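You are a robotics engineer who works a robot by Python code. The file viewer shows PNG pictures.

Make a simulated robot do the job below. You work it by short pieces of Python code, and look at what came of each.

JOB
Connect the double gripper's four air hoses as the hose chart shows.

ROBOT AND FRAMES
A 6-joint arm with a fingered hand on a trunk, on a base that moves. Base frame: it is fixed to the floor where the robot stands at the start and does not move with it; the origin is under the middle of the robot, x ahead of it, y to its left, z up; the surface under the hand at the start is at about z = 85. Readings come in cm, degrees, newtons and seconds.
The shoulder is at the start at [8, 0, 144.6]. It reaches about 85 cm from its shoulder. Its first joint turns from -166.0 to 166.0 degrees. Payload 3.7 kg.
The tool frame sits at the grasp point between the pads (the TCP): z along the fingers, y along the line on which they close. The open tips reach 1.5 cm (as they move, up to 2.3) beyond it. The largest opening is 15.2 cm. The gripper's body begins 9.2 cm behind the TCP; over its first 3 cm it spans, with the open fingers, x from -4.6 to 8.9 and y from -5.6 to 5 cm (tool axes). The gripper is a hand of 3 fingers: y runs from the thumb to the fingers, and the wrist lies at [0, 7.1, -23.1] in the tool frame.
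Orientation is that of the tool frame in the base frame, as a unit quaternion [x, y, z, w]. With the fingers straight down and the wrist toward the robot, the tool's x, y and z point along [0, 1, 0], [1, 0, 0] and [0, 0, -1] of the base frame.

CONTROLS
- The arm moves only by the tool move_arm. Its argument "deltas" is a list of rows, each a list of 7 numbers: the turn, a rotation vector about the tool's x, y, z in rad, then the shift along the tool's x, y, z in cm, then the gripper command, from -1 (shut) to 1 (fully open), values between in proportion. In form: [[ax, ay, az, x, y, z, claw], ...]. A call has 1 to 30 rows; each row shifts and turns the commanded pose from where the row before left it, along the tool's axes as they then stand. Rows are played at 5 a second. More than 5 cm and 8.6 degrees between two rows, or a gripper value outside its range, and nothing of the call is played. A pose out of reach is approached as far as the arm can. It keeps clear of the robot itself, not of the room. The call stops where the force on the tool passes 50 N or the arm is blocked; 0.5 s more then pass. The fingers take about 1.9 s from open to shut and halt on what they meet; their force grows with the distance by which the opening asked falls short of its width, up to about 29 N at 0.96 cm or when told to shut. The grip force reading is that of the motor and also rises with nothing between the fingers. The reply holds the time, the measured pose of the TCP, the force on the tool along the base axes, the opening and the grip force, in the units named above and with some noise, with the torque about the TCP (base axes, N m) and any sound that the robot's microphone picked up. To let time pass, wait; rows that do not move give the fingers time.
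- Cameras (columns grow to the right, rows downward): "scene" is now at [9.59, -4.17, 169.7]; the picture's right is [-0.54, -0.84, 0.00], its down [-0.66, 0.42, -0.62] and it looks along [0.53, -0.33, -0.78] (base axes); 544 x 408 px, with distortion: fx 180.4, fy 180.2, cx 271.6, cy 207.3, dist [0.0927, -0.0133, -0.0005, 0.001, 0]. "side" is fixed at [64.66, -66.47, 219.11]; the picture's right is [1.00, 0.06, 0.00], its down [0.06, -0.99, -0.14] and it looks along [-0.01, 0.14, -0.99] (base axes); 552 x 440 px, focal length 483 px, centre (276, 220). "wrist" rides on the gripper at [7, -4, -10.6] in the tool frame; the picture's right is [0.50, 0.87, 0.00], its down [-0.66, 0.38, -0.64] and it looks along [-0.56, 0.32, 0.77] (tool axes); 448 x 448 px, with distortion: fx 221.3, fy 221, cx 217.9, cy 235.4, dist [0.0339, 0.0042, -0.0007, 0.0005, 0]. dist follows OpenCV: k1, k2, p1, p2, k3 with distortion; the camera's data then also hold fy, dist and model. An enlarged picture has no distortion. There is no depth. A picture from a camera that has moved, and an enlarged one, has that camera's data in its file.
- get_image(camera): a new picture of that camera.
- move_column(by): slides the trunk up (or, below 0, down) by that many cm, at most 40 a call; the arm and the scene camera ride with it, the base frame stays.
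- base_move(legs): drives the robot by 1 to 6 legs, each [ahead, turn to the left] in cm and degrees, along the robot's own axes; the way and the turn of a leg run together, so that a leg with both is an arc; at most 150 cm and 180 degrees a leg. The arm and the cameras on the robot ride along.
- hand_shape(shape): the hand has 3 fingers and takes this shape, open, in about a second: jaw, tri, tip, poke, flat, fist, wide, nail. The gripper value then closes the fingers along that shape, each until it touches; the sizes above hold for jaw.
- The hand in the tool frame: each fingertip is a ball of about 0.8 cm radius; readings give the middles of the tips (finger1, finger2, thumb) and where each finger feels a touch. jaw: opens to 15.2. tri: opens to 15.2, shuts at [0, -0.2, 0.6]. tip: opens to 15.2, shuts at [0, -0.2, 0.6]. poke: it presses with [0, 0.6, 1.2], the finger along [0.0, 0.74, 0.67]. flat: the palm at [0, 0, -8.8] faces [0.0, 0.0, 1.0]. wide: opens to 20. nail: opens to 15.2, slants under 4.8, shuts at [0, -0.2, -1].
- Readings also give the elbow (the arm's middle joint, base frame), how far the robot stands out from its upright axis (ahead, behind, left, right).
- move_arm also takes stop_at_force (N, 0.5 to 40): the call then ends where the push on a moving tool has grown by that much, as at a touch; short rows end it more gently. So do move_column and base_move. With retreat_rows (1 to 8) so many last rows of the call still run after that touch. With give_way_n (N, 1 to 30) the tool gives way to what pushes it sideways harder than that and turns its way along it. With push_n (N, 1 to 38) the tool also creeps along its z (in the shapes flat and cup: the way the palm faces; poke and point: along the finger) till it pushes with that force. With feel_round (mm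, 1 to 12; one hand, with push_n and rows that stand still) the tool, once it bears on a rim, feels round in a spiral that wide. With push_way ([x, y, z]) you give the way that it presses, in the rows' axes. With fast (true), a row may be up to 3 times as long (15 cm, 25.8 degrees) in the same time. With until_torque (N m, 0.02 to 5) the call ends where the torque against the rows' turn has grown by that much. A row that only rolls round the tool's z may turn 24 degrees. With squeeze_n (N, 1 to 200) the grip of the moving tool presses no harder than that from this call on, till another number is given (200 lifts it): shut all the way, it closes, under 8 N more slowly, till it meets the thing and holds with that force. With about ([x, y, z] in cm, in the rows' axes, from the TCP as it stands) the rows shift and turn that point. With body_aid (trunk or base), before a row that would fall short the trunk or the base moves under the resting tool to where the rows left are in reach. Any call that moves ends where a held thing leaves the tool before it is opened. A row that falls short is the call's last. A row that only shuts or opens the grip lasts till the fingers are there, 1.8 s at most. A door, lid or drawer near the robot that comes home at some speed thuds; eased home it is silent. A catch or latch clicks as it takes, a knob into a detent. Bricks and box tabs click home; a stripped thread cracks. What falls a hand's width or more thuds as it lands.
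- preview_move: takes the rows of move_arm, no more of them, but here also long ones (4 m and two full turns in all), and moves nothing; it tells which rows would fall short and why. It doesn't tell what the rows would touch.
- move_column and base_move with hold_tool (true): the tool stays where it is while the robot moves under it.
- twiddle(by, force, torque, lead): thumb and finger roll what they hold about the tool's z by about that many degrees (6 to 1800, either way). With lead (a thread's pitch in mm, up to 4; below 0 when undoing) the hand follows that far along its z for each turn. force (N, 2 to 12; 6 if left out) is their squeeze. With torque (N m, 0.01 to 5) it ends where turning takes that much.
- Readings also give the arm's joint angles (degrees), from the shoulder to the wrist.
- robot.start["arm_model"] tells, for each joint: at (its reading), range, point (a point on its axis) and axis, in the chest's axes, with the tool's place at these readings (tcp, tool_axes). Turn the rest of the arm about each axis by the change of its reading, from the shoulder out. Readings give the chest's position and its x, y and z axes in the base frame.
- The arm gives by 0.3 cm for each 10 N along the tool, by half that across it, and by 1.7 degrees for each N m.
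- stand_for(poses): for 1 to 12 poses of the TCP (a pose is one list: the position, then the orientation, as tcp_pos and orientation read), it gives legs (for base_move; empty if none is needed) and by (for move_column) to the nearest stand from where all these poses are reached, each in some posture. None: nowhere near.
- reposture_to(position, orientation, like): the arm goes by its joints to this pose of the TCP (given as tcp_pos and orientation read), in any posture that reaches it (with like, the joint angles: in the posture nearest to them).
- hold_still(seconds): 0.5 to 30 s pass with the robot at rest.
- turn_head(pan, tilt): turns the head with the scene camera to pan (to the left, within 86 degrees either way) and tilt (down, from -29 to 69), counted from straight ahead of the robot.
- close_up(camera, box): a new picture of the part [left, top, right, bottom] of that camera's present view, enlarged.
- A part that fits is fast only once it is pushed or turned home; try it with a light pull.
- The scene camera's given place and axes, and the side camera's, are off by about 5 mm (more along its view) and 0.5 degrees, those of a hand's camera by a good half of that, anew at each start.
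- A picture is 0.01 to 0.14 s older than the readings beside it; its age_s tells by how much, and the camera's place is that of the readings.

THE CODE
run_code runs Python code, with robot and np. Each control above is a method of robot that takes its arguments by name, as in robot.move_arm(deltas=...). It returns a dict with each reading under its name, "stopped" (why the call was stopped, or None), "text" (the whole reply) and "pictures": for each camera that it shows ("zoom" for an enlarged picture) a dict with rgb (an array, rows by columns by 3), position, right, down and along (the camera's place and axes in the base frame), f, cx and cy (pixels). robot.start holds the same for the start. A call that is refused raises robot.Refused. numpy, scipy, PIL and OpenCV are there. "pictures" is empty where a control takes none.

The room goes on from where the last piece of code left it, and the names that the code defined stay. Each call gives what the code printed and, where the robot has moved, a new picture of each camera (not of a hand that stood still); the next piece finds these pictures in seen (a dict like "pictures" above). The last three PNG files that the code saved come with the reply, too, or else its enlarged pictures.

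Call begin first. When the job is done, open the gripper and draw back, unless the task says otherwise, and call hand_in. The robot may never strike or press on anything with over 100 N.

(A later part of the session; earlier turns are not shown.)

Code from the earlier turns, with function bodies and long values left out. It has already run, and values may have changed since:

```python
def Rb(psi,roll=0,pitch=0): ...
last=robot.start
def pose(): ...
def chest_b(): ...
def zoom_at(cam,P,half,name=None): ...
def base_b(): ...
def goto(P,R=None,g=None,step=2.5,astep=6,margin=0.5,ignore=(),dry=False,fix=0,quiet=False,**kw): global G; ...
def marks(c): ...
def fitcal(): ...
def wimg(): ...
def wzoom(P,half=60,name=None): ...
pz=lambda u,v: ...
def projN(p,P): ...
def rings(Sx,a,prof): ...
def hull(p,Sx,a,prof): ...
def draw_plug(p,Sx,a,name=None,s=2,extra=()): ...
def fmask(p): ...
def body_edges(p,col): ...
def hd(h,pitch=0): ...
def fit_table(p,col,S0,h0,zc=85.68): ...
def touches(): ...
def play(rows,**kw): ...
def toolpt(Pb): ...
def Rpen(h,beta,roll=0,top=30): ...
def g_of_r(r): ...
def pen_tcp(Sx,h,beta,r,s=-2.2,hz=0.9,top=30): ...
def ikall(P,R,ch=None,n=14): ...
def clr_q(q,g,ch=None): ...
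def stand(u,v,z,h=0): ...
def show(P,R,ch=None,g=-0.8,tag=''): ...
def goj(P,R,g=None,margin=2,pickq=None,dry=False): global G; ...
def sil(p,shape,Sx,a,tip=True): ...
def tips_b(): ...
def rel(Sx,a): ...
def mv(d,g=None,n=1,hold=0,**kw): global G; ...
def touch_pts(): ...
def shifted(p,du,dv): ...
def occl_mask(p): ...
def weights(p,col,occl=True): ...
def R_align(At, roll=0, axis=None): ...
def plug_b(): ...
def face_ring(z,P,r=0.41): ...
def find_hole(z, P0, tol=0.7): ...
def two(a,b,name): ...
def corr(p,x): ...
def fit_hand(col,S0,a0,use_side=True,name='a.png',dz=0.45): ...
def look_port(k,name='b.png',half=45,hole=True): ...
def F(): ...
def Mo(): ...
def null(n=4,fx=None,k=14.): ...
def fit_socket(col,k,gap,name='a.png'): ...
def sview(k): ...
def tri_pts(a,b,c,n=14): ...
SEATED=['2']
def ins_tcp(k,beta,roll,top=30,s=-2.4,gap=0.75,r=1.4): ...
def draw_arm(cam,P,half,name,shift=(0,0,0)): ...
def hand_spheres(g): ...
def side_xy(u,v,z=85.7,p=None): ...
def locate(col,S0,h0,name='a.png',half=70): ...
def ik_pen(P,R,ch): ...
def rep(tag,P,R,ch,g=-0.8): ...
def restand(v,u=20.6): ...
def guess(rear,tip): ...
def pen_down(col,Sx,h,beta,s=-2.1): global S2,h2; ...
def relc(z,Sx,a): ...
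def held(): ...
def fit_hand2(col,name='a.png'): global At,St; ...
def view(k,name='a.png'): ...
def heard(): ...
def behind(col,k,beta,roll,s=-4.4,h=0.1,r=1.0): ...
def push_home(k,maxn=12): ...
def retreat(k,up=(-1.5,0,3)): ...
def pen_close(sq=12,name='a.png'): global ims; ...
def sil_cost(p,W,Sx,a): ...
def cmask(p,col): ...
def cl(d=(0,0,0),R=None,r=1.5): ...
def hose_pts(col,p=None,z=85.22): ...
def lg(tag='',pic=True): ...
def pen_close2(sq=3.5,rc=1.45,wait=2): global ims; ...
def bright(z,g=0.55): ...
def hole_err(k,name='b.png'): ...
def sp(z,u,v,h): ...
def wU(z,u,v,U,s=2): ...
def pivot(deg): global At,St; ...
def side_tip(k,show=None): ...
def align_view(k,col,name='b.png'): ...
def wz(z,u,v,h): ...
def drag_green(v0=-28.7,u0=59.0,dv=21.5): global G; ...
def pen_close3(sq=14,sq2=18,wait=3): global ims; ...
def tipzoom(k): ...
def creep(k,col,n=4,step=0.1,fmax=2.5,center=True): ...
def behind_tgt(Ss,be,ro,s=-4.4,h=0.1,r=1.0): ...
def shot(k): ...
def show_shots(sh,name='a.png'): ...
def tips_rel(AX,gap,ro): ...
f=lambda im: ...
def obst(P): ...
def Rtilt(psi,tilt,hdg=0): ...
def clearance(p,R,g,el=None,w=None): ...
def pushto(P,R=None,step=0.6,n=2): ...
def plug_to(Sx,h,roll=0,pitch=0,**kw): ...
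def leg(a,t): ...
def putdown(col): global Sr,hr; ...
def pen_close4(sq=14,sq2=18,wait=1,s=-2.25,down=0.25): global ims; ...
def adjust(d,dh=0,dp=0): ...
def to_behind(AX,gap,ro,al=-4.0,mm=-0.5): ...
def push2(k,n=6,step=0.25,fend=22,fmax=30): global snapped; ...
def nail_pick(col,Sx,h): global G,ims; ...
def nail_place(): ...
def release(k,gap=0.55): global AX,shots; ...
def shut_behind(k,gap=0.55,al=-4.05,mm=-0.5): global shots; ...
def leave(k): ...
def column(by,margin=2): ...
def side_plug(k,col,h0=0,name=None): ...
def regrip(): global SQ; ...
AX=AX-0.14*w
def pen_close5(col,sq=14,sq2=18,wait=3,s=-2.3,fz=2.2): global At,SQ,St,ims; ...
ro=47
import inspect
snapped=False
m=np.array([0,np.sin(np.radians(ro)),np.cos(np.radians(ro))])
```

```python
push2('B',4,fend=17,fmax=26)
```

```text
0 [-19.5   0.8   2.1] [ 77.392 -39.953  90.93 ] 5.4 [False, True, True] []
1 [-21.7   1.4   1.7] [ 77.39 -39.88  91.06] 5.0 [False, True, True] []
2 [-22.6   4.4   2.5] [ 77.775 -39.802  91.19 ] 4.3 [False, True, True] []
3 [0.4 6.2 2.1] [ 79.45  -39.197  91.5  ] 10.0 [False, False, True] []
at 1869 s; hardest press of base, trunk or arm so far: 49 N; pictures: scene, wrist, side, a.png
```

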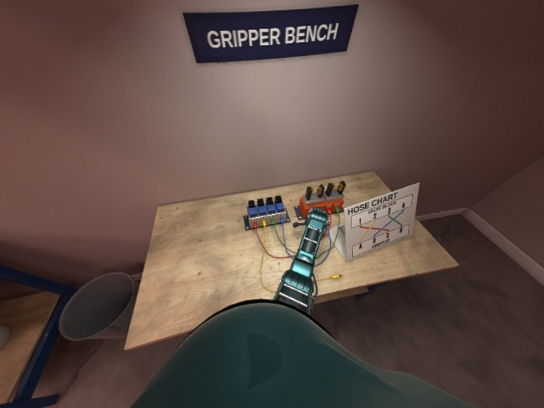

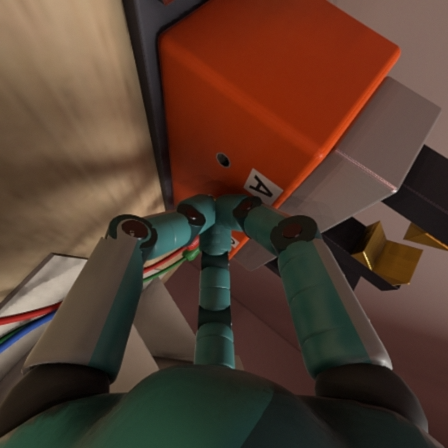

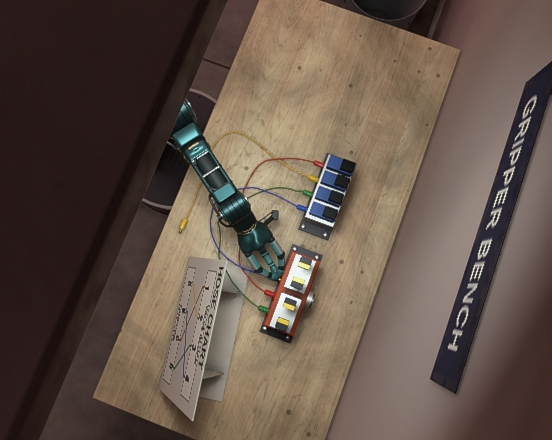

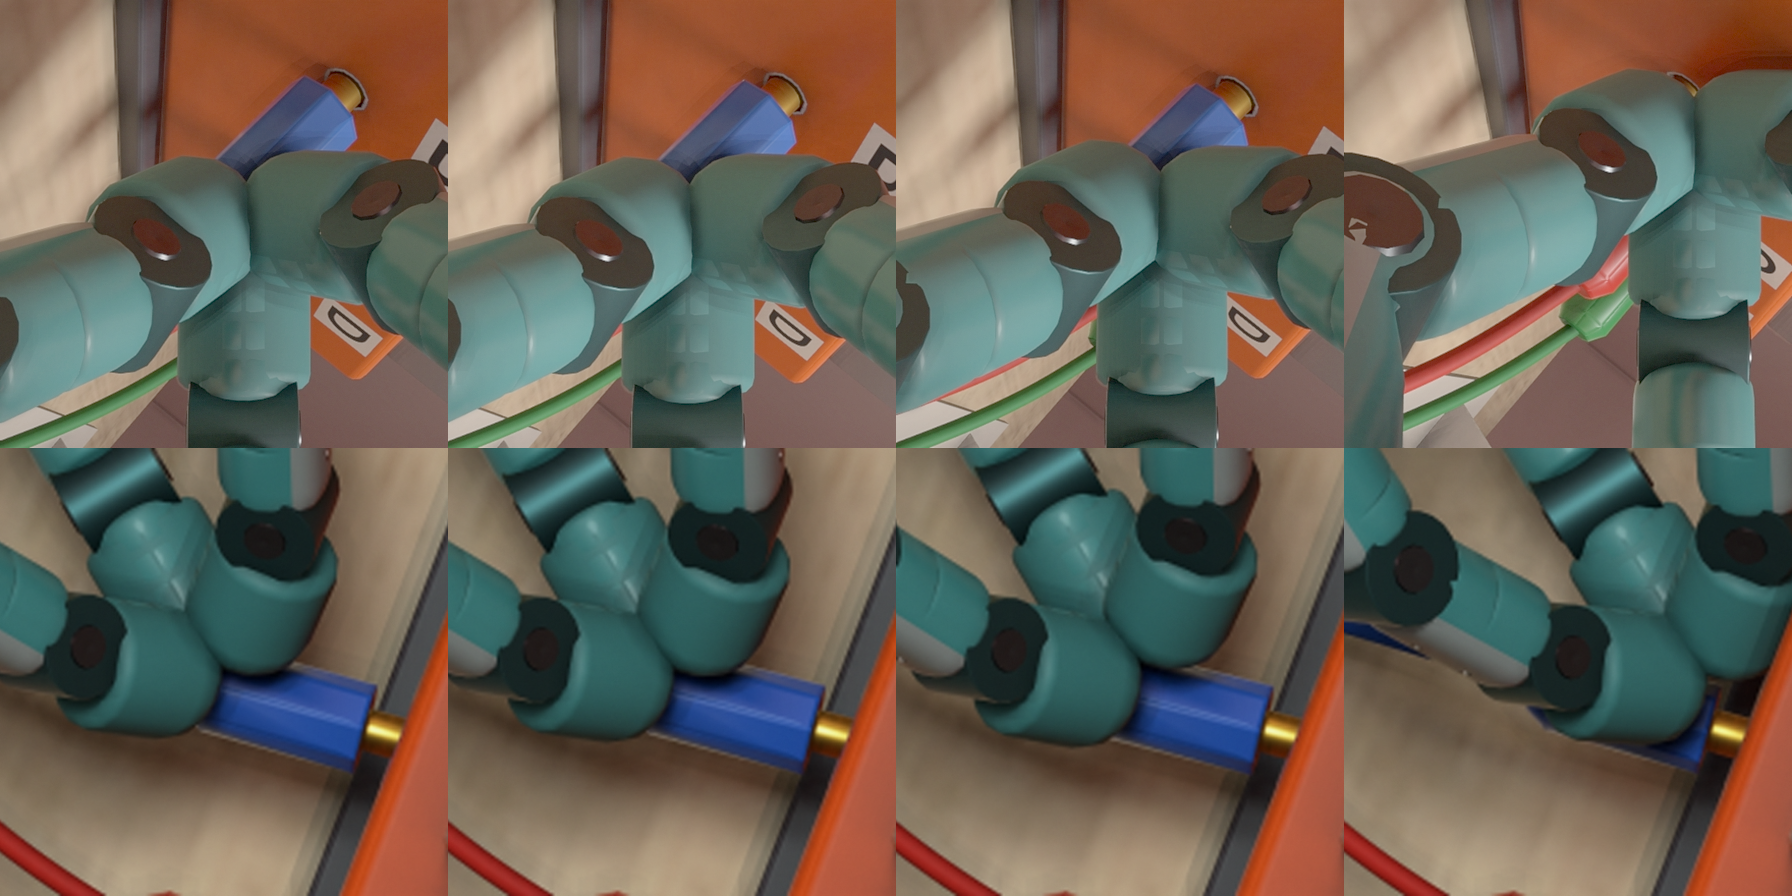

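```python
shots=[]
mv([0,0.35,0.15],n=2,hold=2); print(F(),touch_pts(),last['grip_force']); shots.append(shot('B'))
mv(0.4*m,n=2,hold=2); print(F(),touch_pts(),last['grip_force']); shots.append(shot('B'))
mv([-1.5,0,0],n=3,hold=2); print(F(),touch_pts(),last['grip_force']); shots.append(shot('B'))
mv([-1.3,0,0],g_of_r(2.25),n=3,hold=4); print(F(),touch_pts(),last['grip_force'],tips_rel(AX,0.52,ro)); shots.append(shot('B'))
show_shots(shots)
print(AX,pose())
```

```text
[0.452 2.215 0.6  ] [None, None, None] 9.5
[ 0.074  0.201 -0.24 ] [None, None, None] 10.3
[ 0.063 -0.033 -0.07 ] [None, None, None] 10.1
[-0.249  0.027  0.   ] [None, None, None] 0.1 [[-2.15, 3.36, -0.04], [-4.61, 1.0, 2.04], [-4.58, 0.95, -1.92]]
[ 81.19  -40.722  90.399] (array([ 76.482, -39.116,  91.95 ]), array([[ 0.608,  0.349,  0.713],
       [ 0.793, -0.307, -0.526],
       [ 0.035,  0.886, -0.463]]))
at 1875 s; hardest press of base, trunk or arm so far: 49 N; pictures: scene, wrist, side, a.png
```

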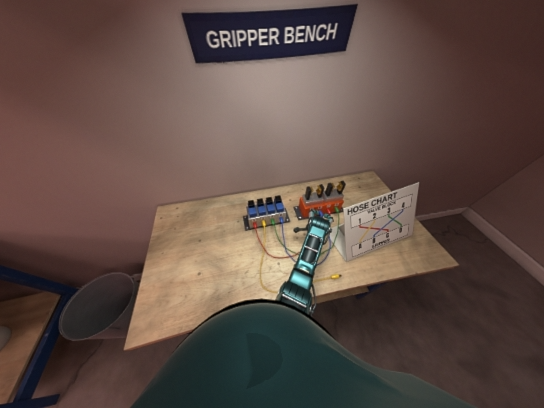

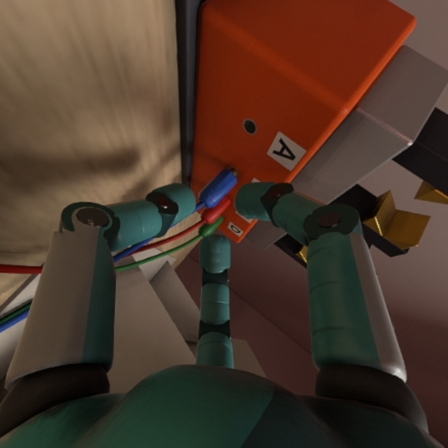

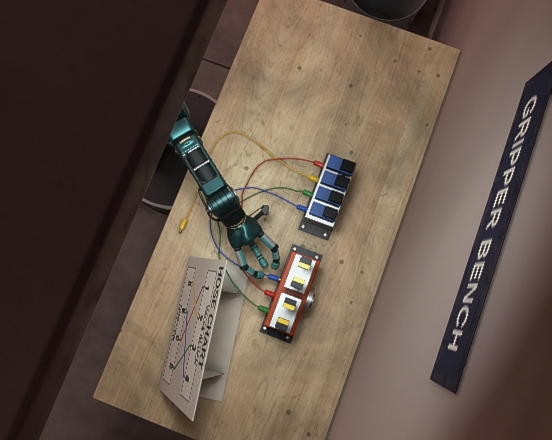

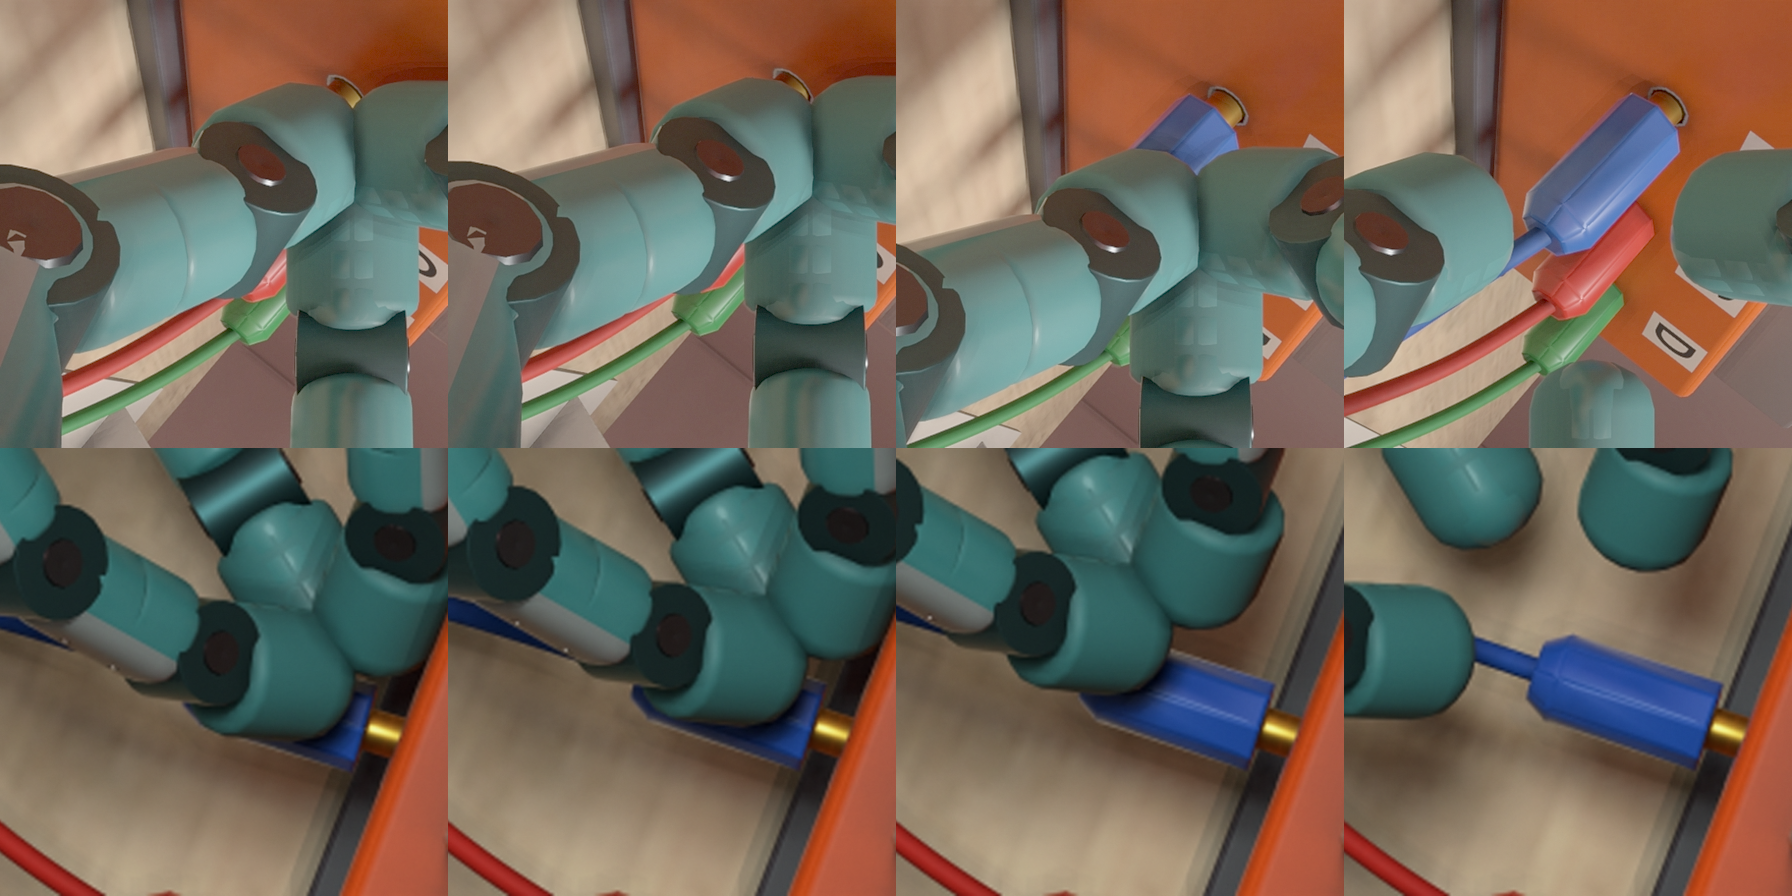

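```python
print([k for k in last.keys()])
def normals():
    p,R=pose(); out=[]
    w=np.array([0,-m[2],m[1]])
    for t,c in zip(touch_pts(),last['fingertips']):
        if t is None: out.append(None); continue
        d=R@(np.array(t)-np.array(c)); out.append(np.round([d[0],d@m,d@w],2).tolist())
    return out
w=np.array([0,-m[2],m[1]])
to_behind(AX,0.52,ro,-4.5,-0.2); shots=[shot('B')]
to_behind(AX,0.52,ro,-4.4,-0.85); mv(0.15*w,hold=1); shots.append(shot('B'))
mv([0,0,0],g_of_r(1.6),hold=4,squeeze_n=6); print(F(),touch_pts(),last['grip_force']); shots.append(shot('B'))
mv([0,0,0],-1,hold=5,squeeze_n=6); print(F(),touch_pts(),last['grip_force'],tips_rel(AX,0.52,ro)); shots.append(shot('B'))
show_shots(shots)
```

```text
['stopped', 'text', 'clock', 'tcp_pos', 'orientation', 'force', 'mean force', 'moment', 'opening', 'grip_force', 'shape', 'fingertips', 'joint angles', 'elbow', "joints allow a turn about the tool's z of", 'trunk travel left (down, up)', 'robot x, y, heading', 'stands out', 'chest position', 'chest axes', 'head pan, tilt', 'hardest press of base, trunk or arm so far', 'stops so far', 'pictures']
clear [ 0.1 -0.8 -0.8] 0.0 {'table': (2.4, 9), 'grip': (2.3, 0), 'plugs': (3.0, 4)}
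[[-1.92, 2.15, -0.15], [-4.38, -0.21, 1.93], [-4.34, -0.27, -2.03]] [ 0.088 -0.35  -0.34 ]
clear [-0.  -0.5 -0.4] 0.0 {'table': (2.0, 9), 'grip': (2.2, 0), 'plugs': (2.4, 4)}
[[-2.12, 1.42, -0.25], [-4.58, -0.94, 1.83], [-4.55, -0.99, -2.13]] [ 0.176 -0.396 -0.34 ]
[-0.095  0.138  0.22 ] [None, None, None] 0.0
[-1.626  0.614  0.11 ] [None, None, None] 5.7 [[-3.49, 0.84, 0.15], [-3.99, -0.43, 0.87], [-3.85, -0.47, -0.51]]
at 1881 s; hardest press of base, trunk or arm so far: 49 N; pictures: scene, wrist, side, a.png
```

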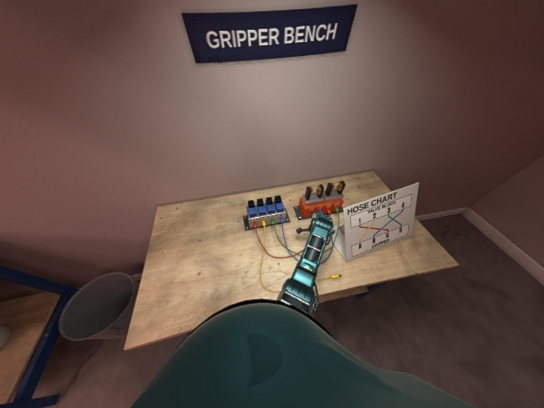

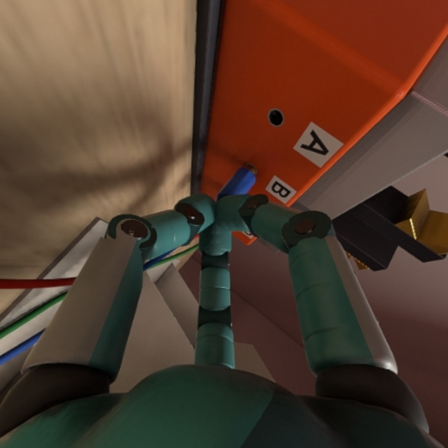

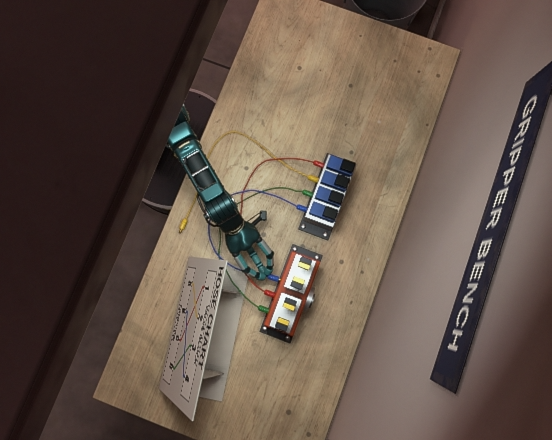

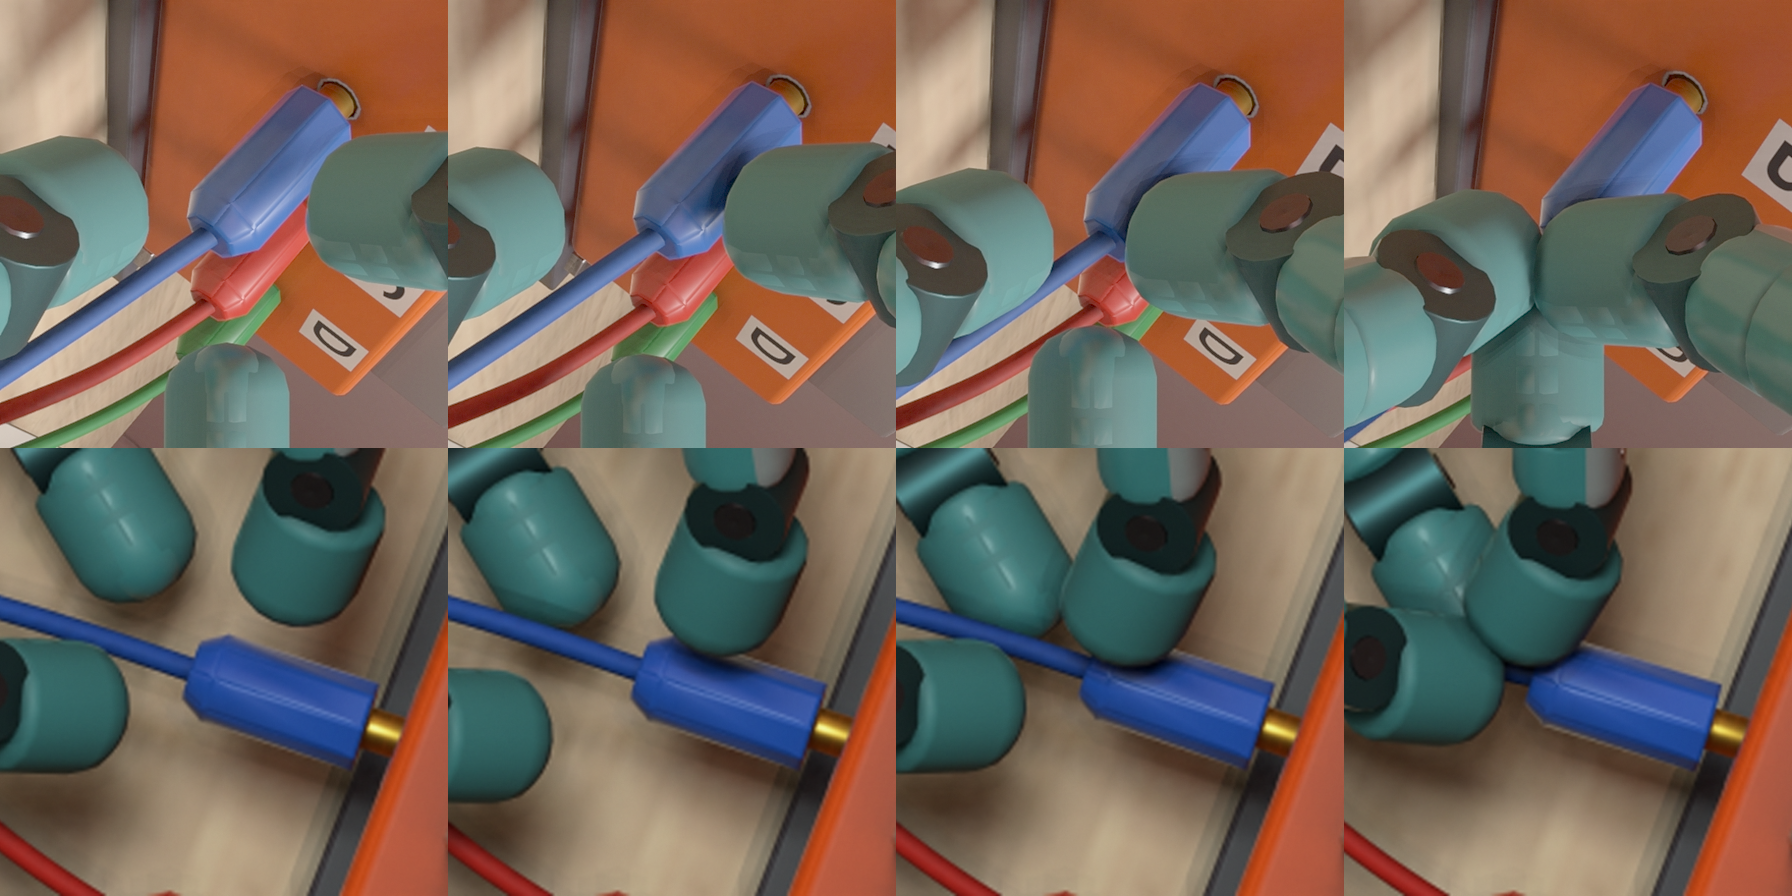

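```python
def push3(k,n=4,step=0.25,fend=17,fmax=30,soft=0.02):
    global snapped
    shots=[]
    for i in range(n):
        f=F(); mv([step,f[1]*soft,f[2]*soft],n=2,hold=3); h=heard(); f=F()
        print(i,f.round(1),'m,w force %.1f %.1f'%(f@m,f@w),tips_rel(AX,0.52,ro),last['grip_force'],normals(),h); shots.append(shot(k))
        if h: snapped=True
        if (snapped and f[0]<-fend) or f[0]<-fmax or np.hypot(f[1],f[2])>5: break
    show_shots(shots)
push3('B',4)
```

```text
0 [-5.   0.1  0.4] m,w force 0.3 0.2 [[-3.34, 0.71, -0.04], [-4.0, -0.41, 0.72], [-3.86, -0.45, -0.67]] 5.9 [None, None, None] []
1 [-7.9  0.6 -0.3] m,w force 0.2 -0.7 [[-3.39, 0.62, 0.03], [-3.9, -0.53, 0.78], [-3.75, -0.56, -0.61]] 6.9 [None, None, None] []
2 [-12.2   0.2   0.1] m,w force 0.2 -0.0 [[-3.23, 0.67, -0.05], [-3.74, -0.47, 0.7], [-3.6, -0.51, -0.68]] 5.8 [[0.23, -0.58, 0.16], None, None] []
3 [-13.1  -0.1  -0. ] m,w force -0.1 0.1 [[-3.03, 0.72, 0.08], [-3.56, -0.41, 0.73], [-3.46, -0.37, -0.67]] 6.0 [[0.16, -0.44, 0.01], None, None] []
at 1886 s; hardest press of base, trunk or arm so far: 49 N; pictures: scene, wrist, side, a.png
```

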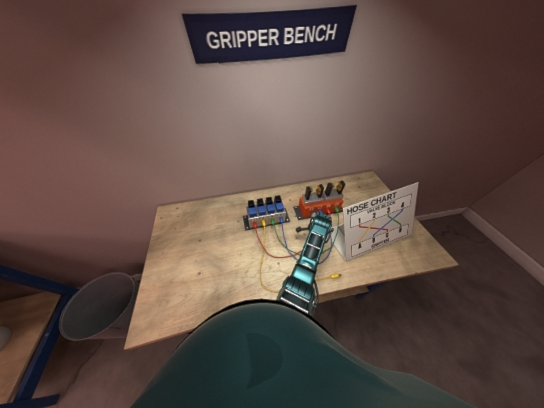

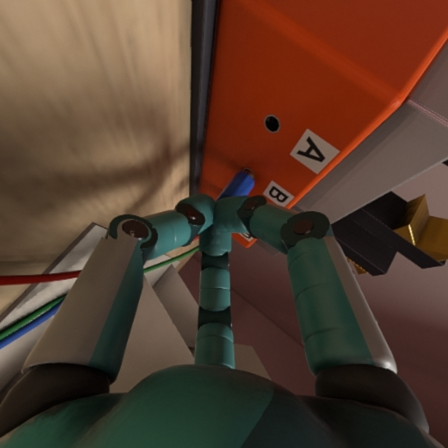

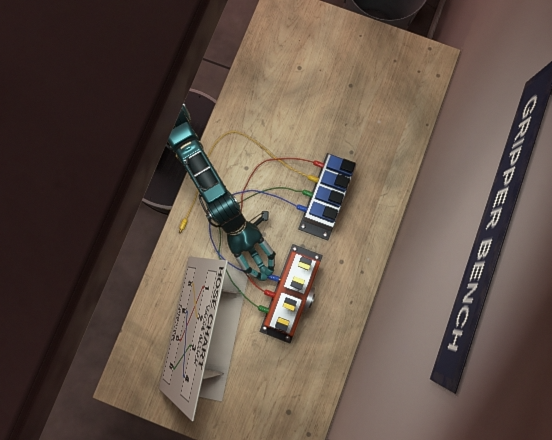

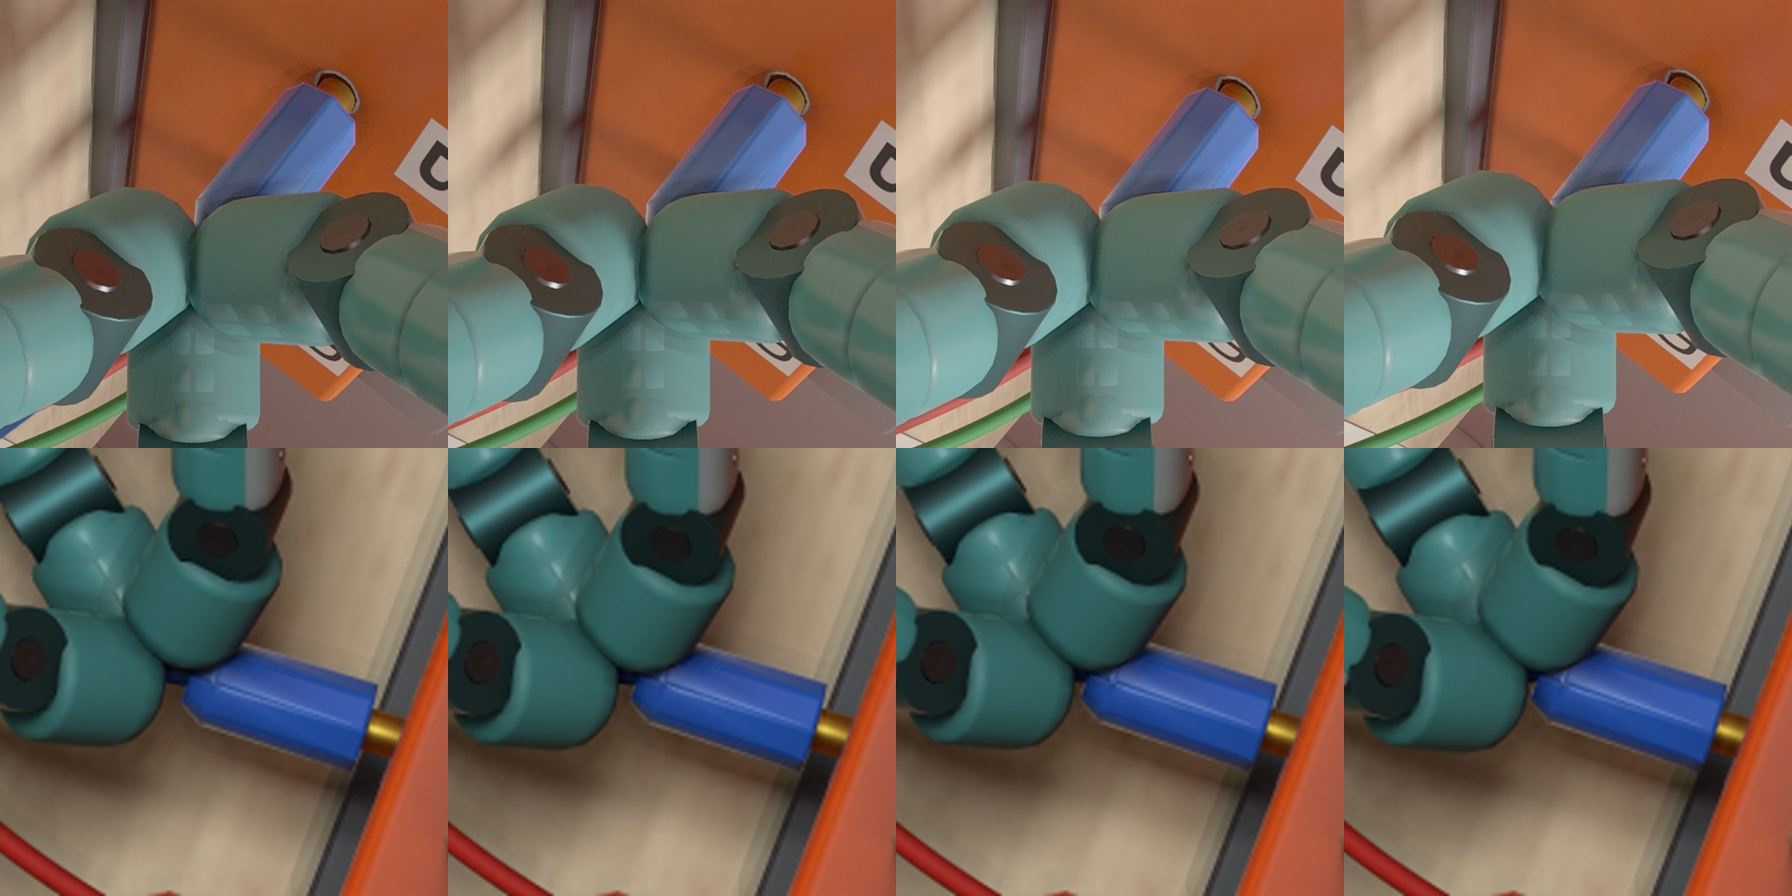

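```python
push3('B',4)
```

```text
0 [-15.8   0.5   0.1] m,w force 0.4 -0.3 [[-3.15, 0.7, -0.1], [-3.52, -0.53, 0.65], [-3.41, -0.48, -0.75]] 5.8 [[0.37, -0.59, 0.12], None, None] []
1 [-17.1   0.8   0.1] m,w force 0.7 -0.5 [[-3.07, 0.59, -0.11], [-3.4, -0.57, 0.62], [-3.29, -0.53, -0.78]] 5.8 [[0.34, -0.63, 0.14], None, None] []
2 [-16.2   1.5  -0.1] m,w force 1.1 -1.1 [[-2.83, 0.62, -0.26], [-3.16, -0.54, 0.47], [-3.05, -0.5, -0.93]] 6.0 [[0.4, -0.59, 0.07], None, None] ['heard: snap']
3 [-19.9   2.2  -0.3] m,w force 1.4 -1.7 [[-2.85, 0.69, -0.16], [-3.12, -0.5, 0.48], [-3.02, -0.45, -0.92]] 6.1 [[0.4, -0.6, 0.03], None, None] []
at 1894 s; hardest press of base, trunk or arm so far: 49 N; pictures: scene, wrist, side, a.png
```

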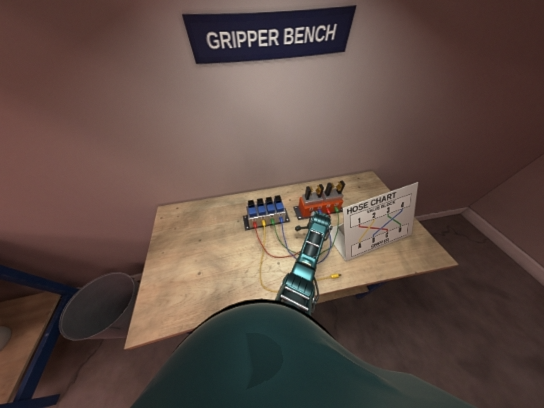

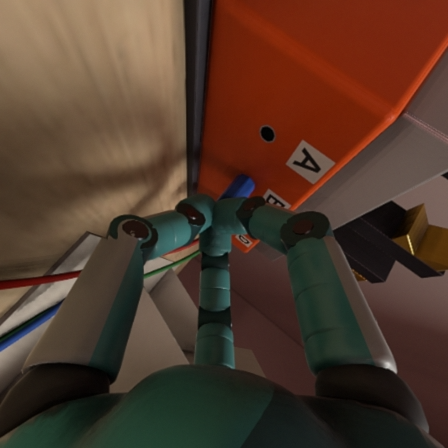

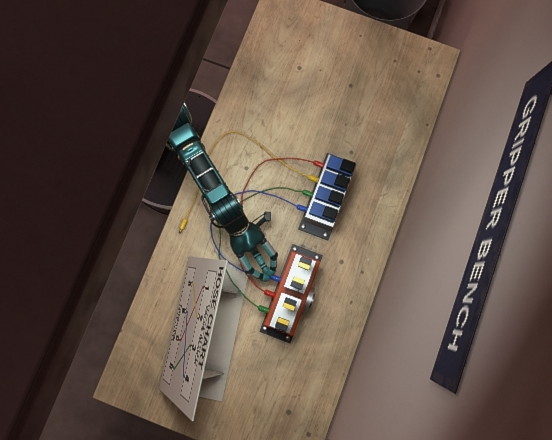

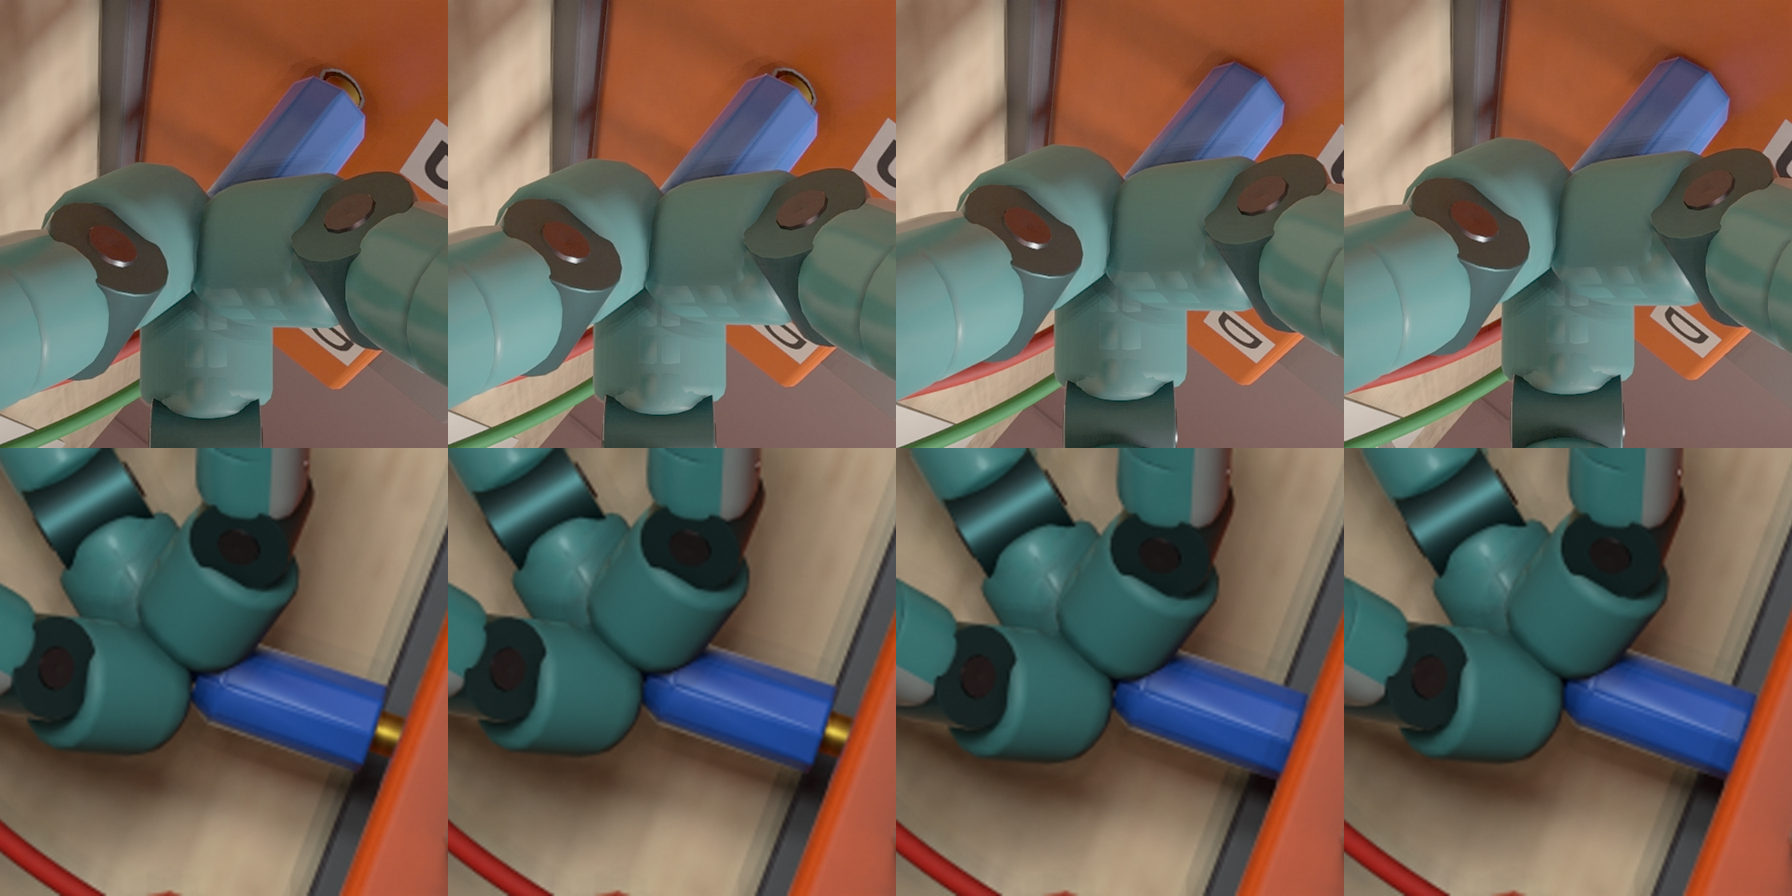

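```python
shots=[]
for i in range(8):
    mv([-0.35 if F()[0]<-5 else -0.15,0,0],n=1,hold=2); print(F().round(1),end=' ')
    if F()[0]>2.5: break
shots.append(shot('B'))
mv([0.15,0,0],g_of_r(1.5),hold=4); print(F())
mv([-0.6,0,0],g_of_r(2.2),n=2,hold=4); print(F(),touch_pts()); shots.append(shot('B'))
p,R=pose(); goto(p+3.0*m,step=0.8,ignore=('plugs',),quiet=True); print(F()); shots.append(shot('B'))
p,R=pose(); goto(p+3*m+[0,0,1.5],step=0.8,quiet=True); print(F()); shots.append(shot('B')); show_shots(shots)
SEATED.append('B')
```

```text
[-15.9   0.4   0.5] [-11.    0.2  -0.3] [-7.3  0.3  0. ] [-4.5  0.5  0.2] [-2.6  0.4 -0.1] [-1.5  0.5 -0.1] [ 1.3  0.6 -0.1] [ 3.   1.1 -0.2] [ 0.549  0.255 -0.15 ]
[-0.08  -0.182 -0.06 ] [None, None, None]
[-0.095 -0.03   0.7  ]
[ 0.053 -0.507  0.1  ]
at 1906 s; hardest press of base, trunk or arm so far: 49 N; pictures: scene, wrist, side, a.png
```

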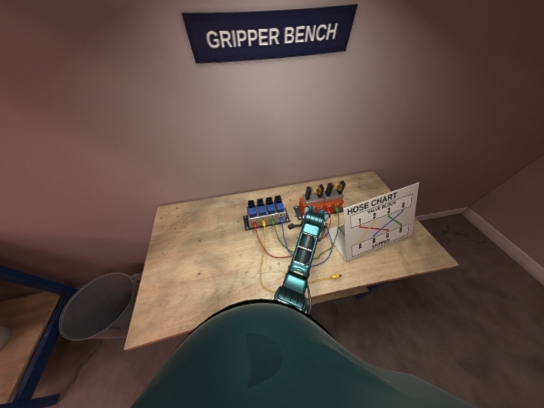

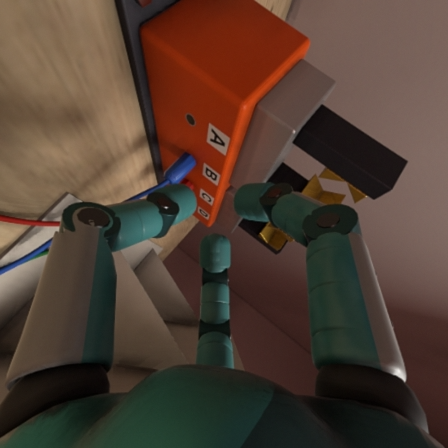

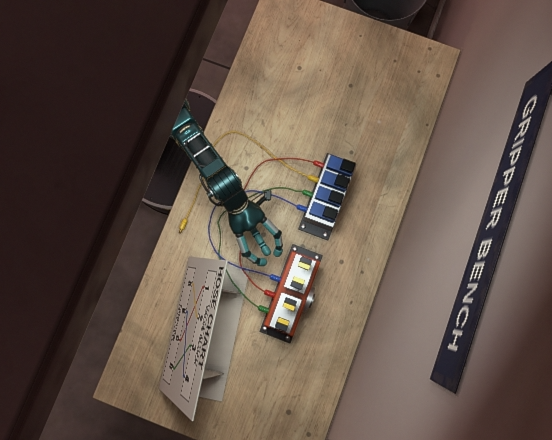

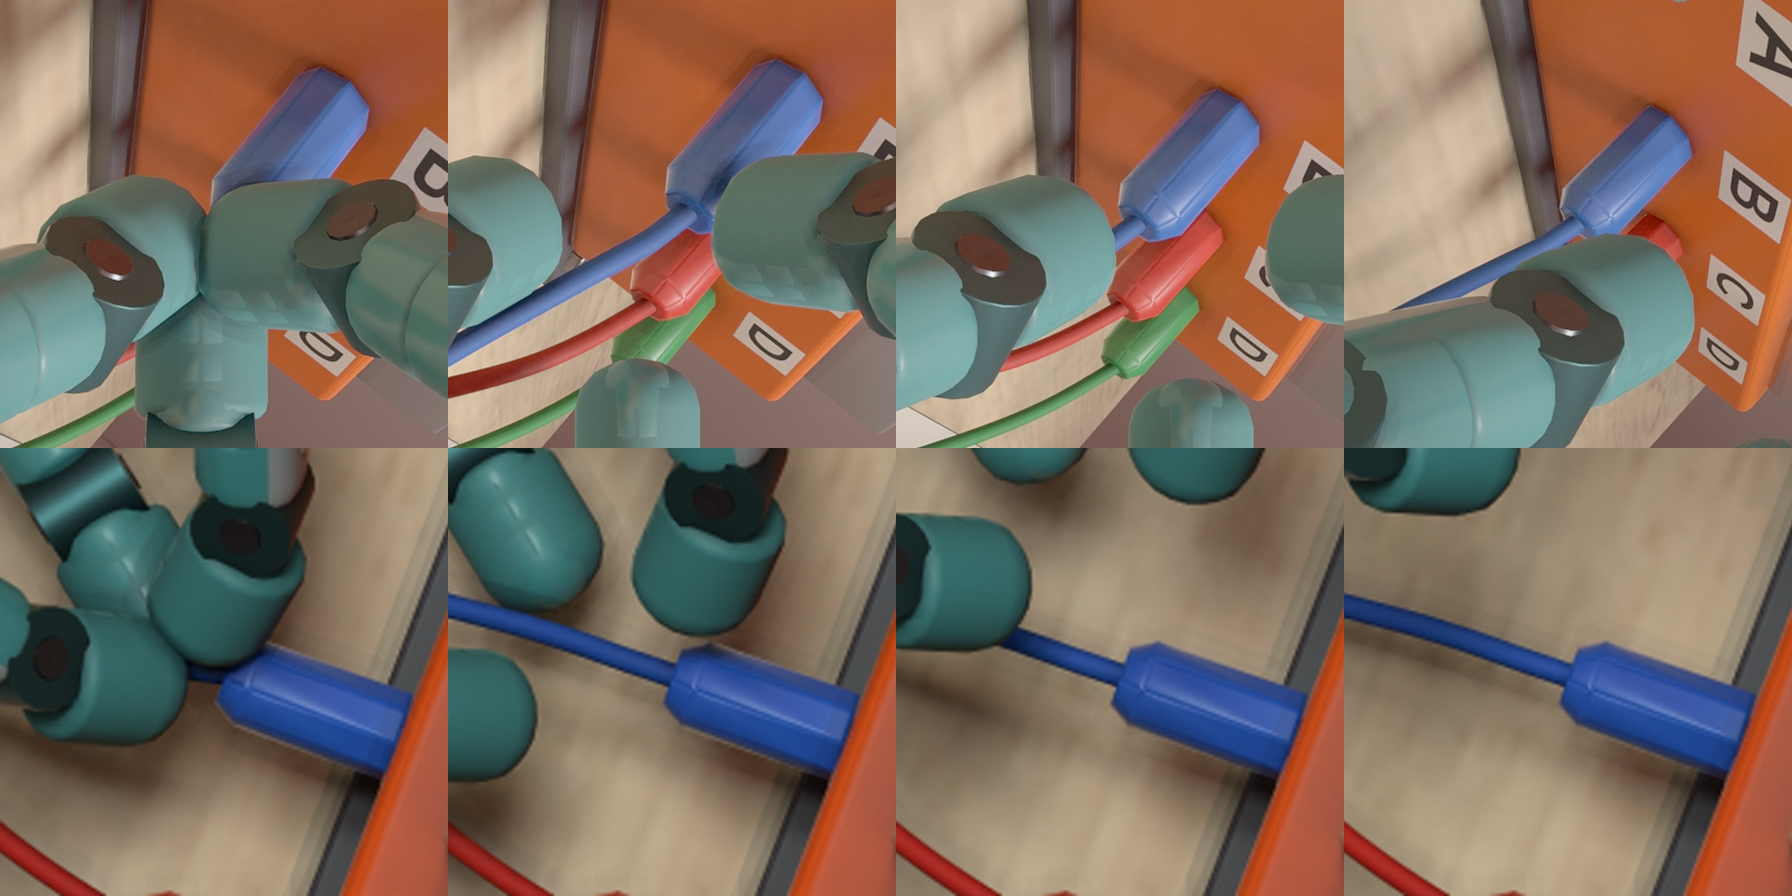

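```python
print(pose(),base_b(),chest_b(),last['joint angles'])
```

```text
(array([ 76.181, -35.963,  96.36 ]), array([[ 0.608,  0.35 ,  0.713],
       [ 0.793, -0.308, -0.525],
       [ 0.036,  0.885, -0.465]])) (array([21.061, -3.726]), np.float64(-2.6999999999999993)) (array([ 21.259,  -3.287, 138.95 ]), array([[ 0.999,  0.047,  0.   ],
       [-0.047,  0.999,  0.   ],
       [ 0.   ,  0.   ,  1.   ]])) [31.4, 18.1, 0.0, 91.8, 0.6, -87.5, 3.8]
at 1906 s; hardest press of base, trunk or arm so far: 49 N; pictures: none, as the robot has not moved
```

```python
p,R=pose(); goto(p+[-2,4,7],quiet=True)
column(5)
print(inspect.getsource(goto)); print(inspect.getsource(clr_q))
show(np.array([66,12,104.]),Rb(0),tag='left'); goj(np.array([66,12,104.]),Rb(0),dry=True)
```

```text
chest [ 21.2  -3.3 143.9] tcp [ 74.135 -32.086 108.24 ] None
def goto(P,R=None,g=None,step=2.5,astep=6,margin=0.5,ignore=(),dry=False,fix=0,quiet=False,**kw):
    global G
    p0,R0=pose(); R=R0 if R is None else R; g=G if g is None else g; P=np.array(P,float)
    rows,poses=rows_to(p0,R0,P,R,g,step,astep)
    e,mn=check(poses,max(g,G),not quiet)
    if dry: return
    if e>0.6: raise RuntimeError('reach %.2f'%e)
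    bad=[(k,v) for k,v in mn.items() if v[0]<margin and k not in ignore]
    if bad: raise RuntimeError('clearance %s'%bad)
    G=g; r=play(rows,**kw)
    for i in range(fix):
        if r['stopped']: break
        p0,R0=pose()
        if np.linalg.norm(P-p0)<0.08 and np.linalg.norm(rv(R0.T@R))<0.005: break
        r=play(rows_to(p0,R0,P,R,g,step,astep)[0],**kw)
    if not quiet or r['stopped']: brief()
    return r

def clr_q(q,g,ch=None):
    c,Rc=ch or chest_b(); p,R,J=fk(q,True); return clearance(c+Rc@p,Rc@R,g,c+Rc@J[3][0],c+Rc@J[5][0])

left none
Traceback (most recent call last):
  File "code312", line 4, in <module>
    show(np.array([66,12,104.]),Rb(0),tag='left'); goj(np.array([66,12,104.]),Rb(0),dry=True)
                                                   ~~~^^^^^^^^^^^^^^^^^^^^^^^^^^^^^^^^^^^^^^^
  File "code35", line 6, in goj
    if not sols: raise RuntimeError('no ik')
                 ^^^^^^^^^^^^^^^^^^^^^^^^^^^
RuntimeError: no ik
at 1908 s; hardest press of base, trunk or arm so far: 49 N; pictures: scene, wrist, side
```

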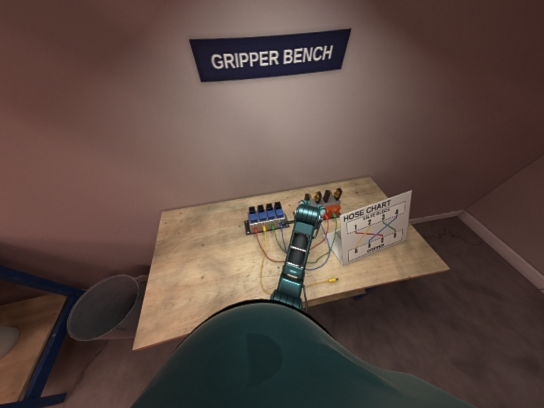

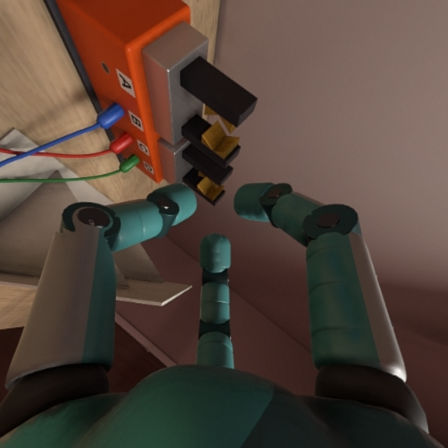

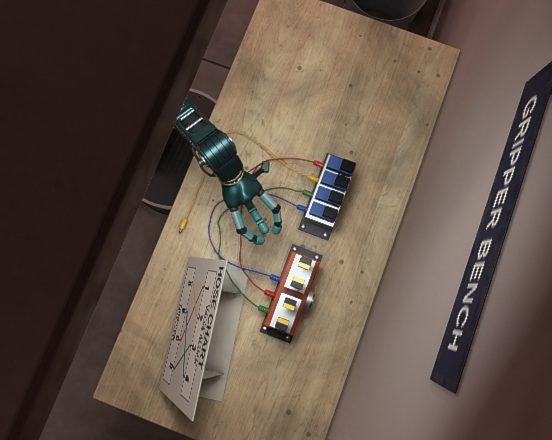

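```python
q=np.array(last['joint angles']); q[0]=-25; goj(None,None,pickq=q)
z=zoom_at('side',np.array([63,-25,86.]),120,'a.png'); print(z['rgb'].shape)
```

```text
goj [ -25.   16.    0.  111.   -1. -105.    7.] {'valve': (6.8, 8), 'chart': (6.7, 5)}
t 1911.6 tcp [ 78.824  15.104 108.3  ] psi -74.7 z [ 0.848  0.248 -0.468] F [-0.066 -0.125  0.   ] open 2.79 grip 0.0 q [-25.2, 16.7, 0.0, 110.8, -1.0, -105.3, 7.2]  
   > joints allow a turn about the tool's z of: [160.0, -180.0]
   > hardest press of base, trunk or arm so far: 49 N
   > stops so far: 1
(440, 552, 3)
at 1912 s; hardest press of base, trunk or arm so far: 49 N; pictures: scene, wrist, side, a.png
```

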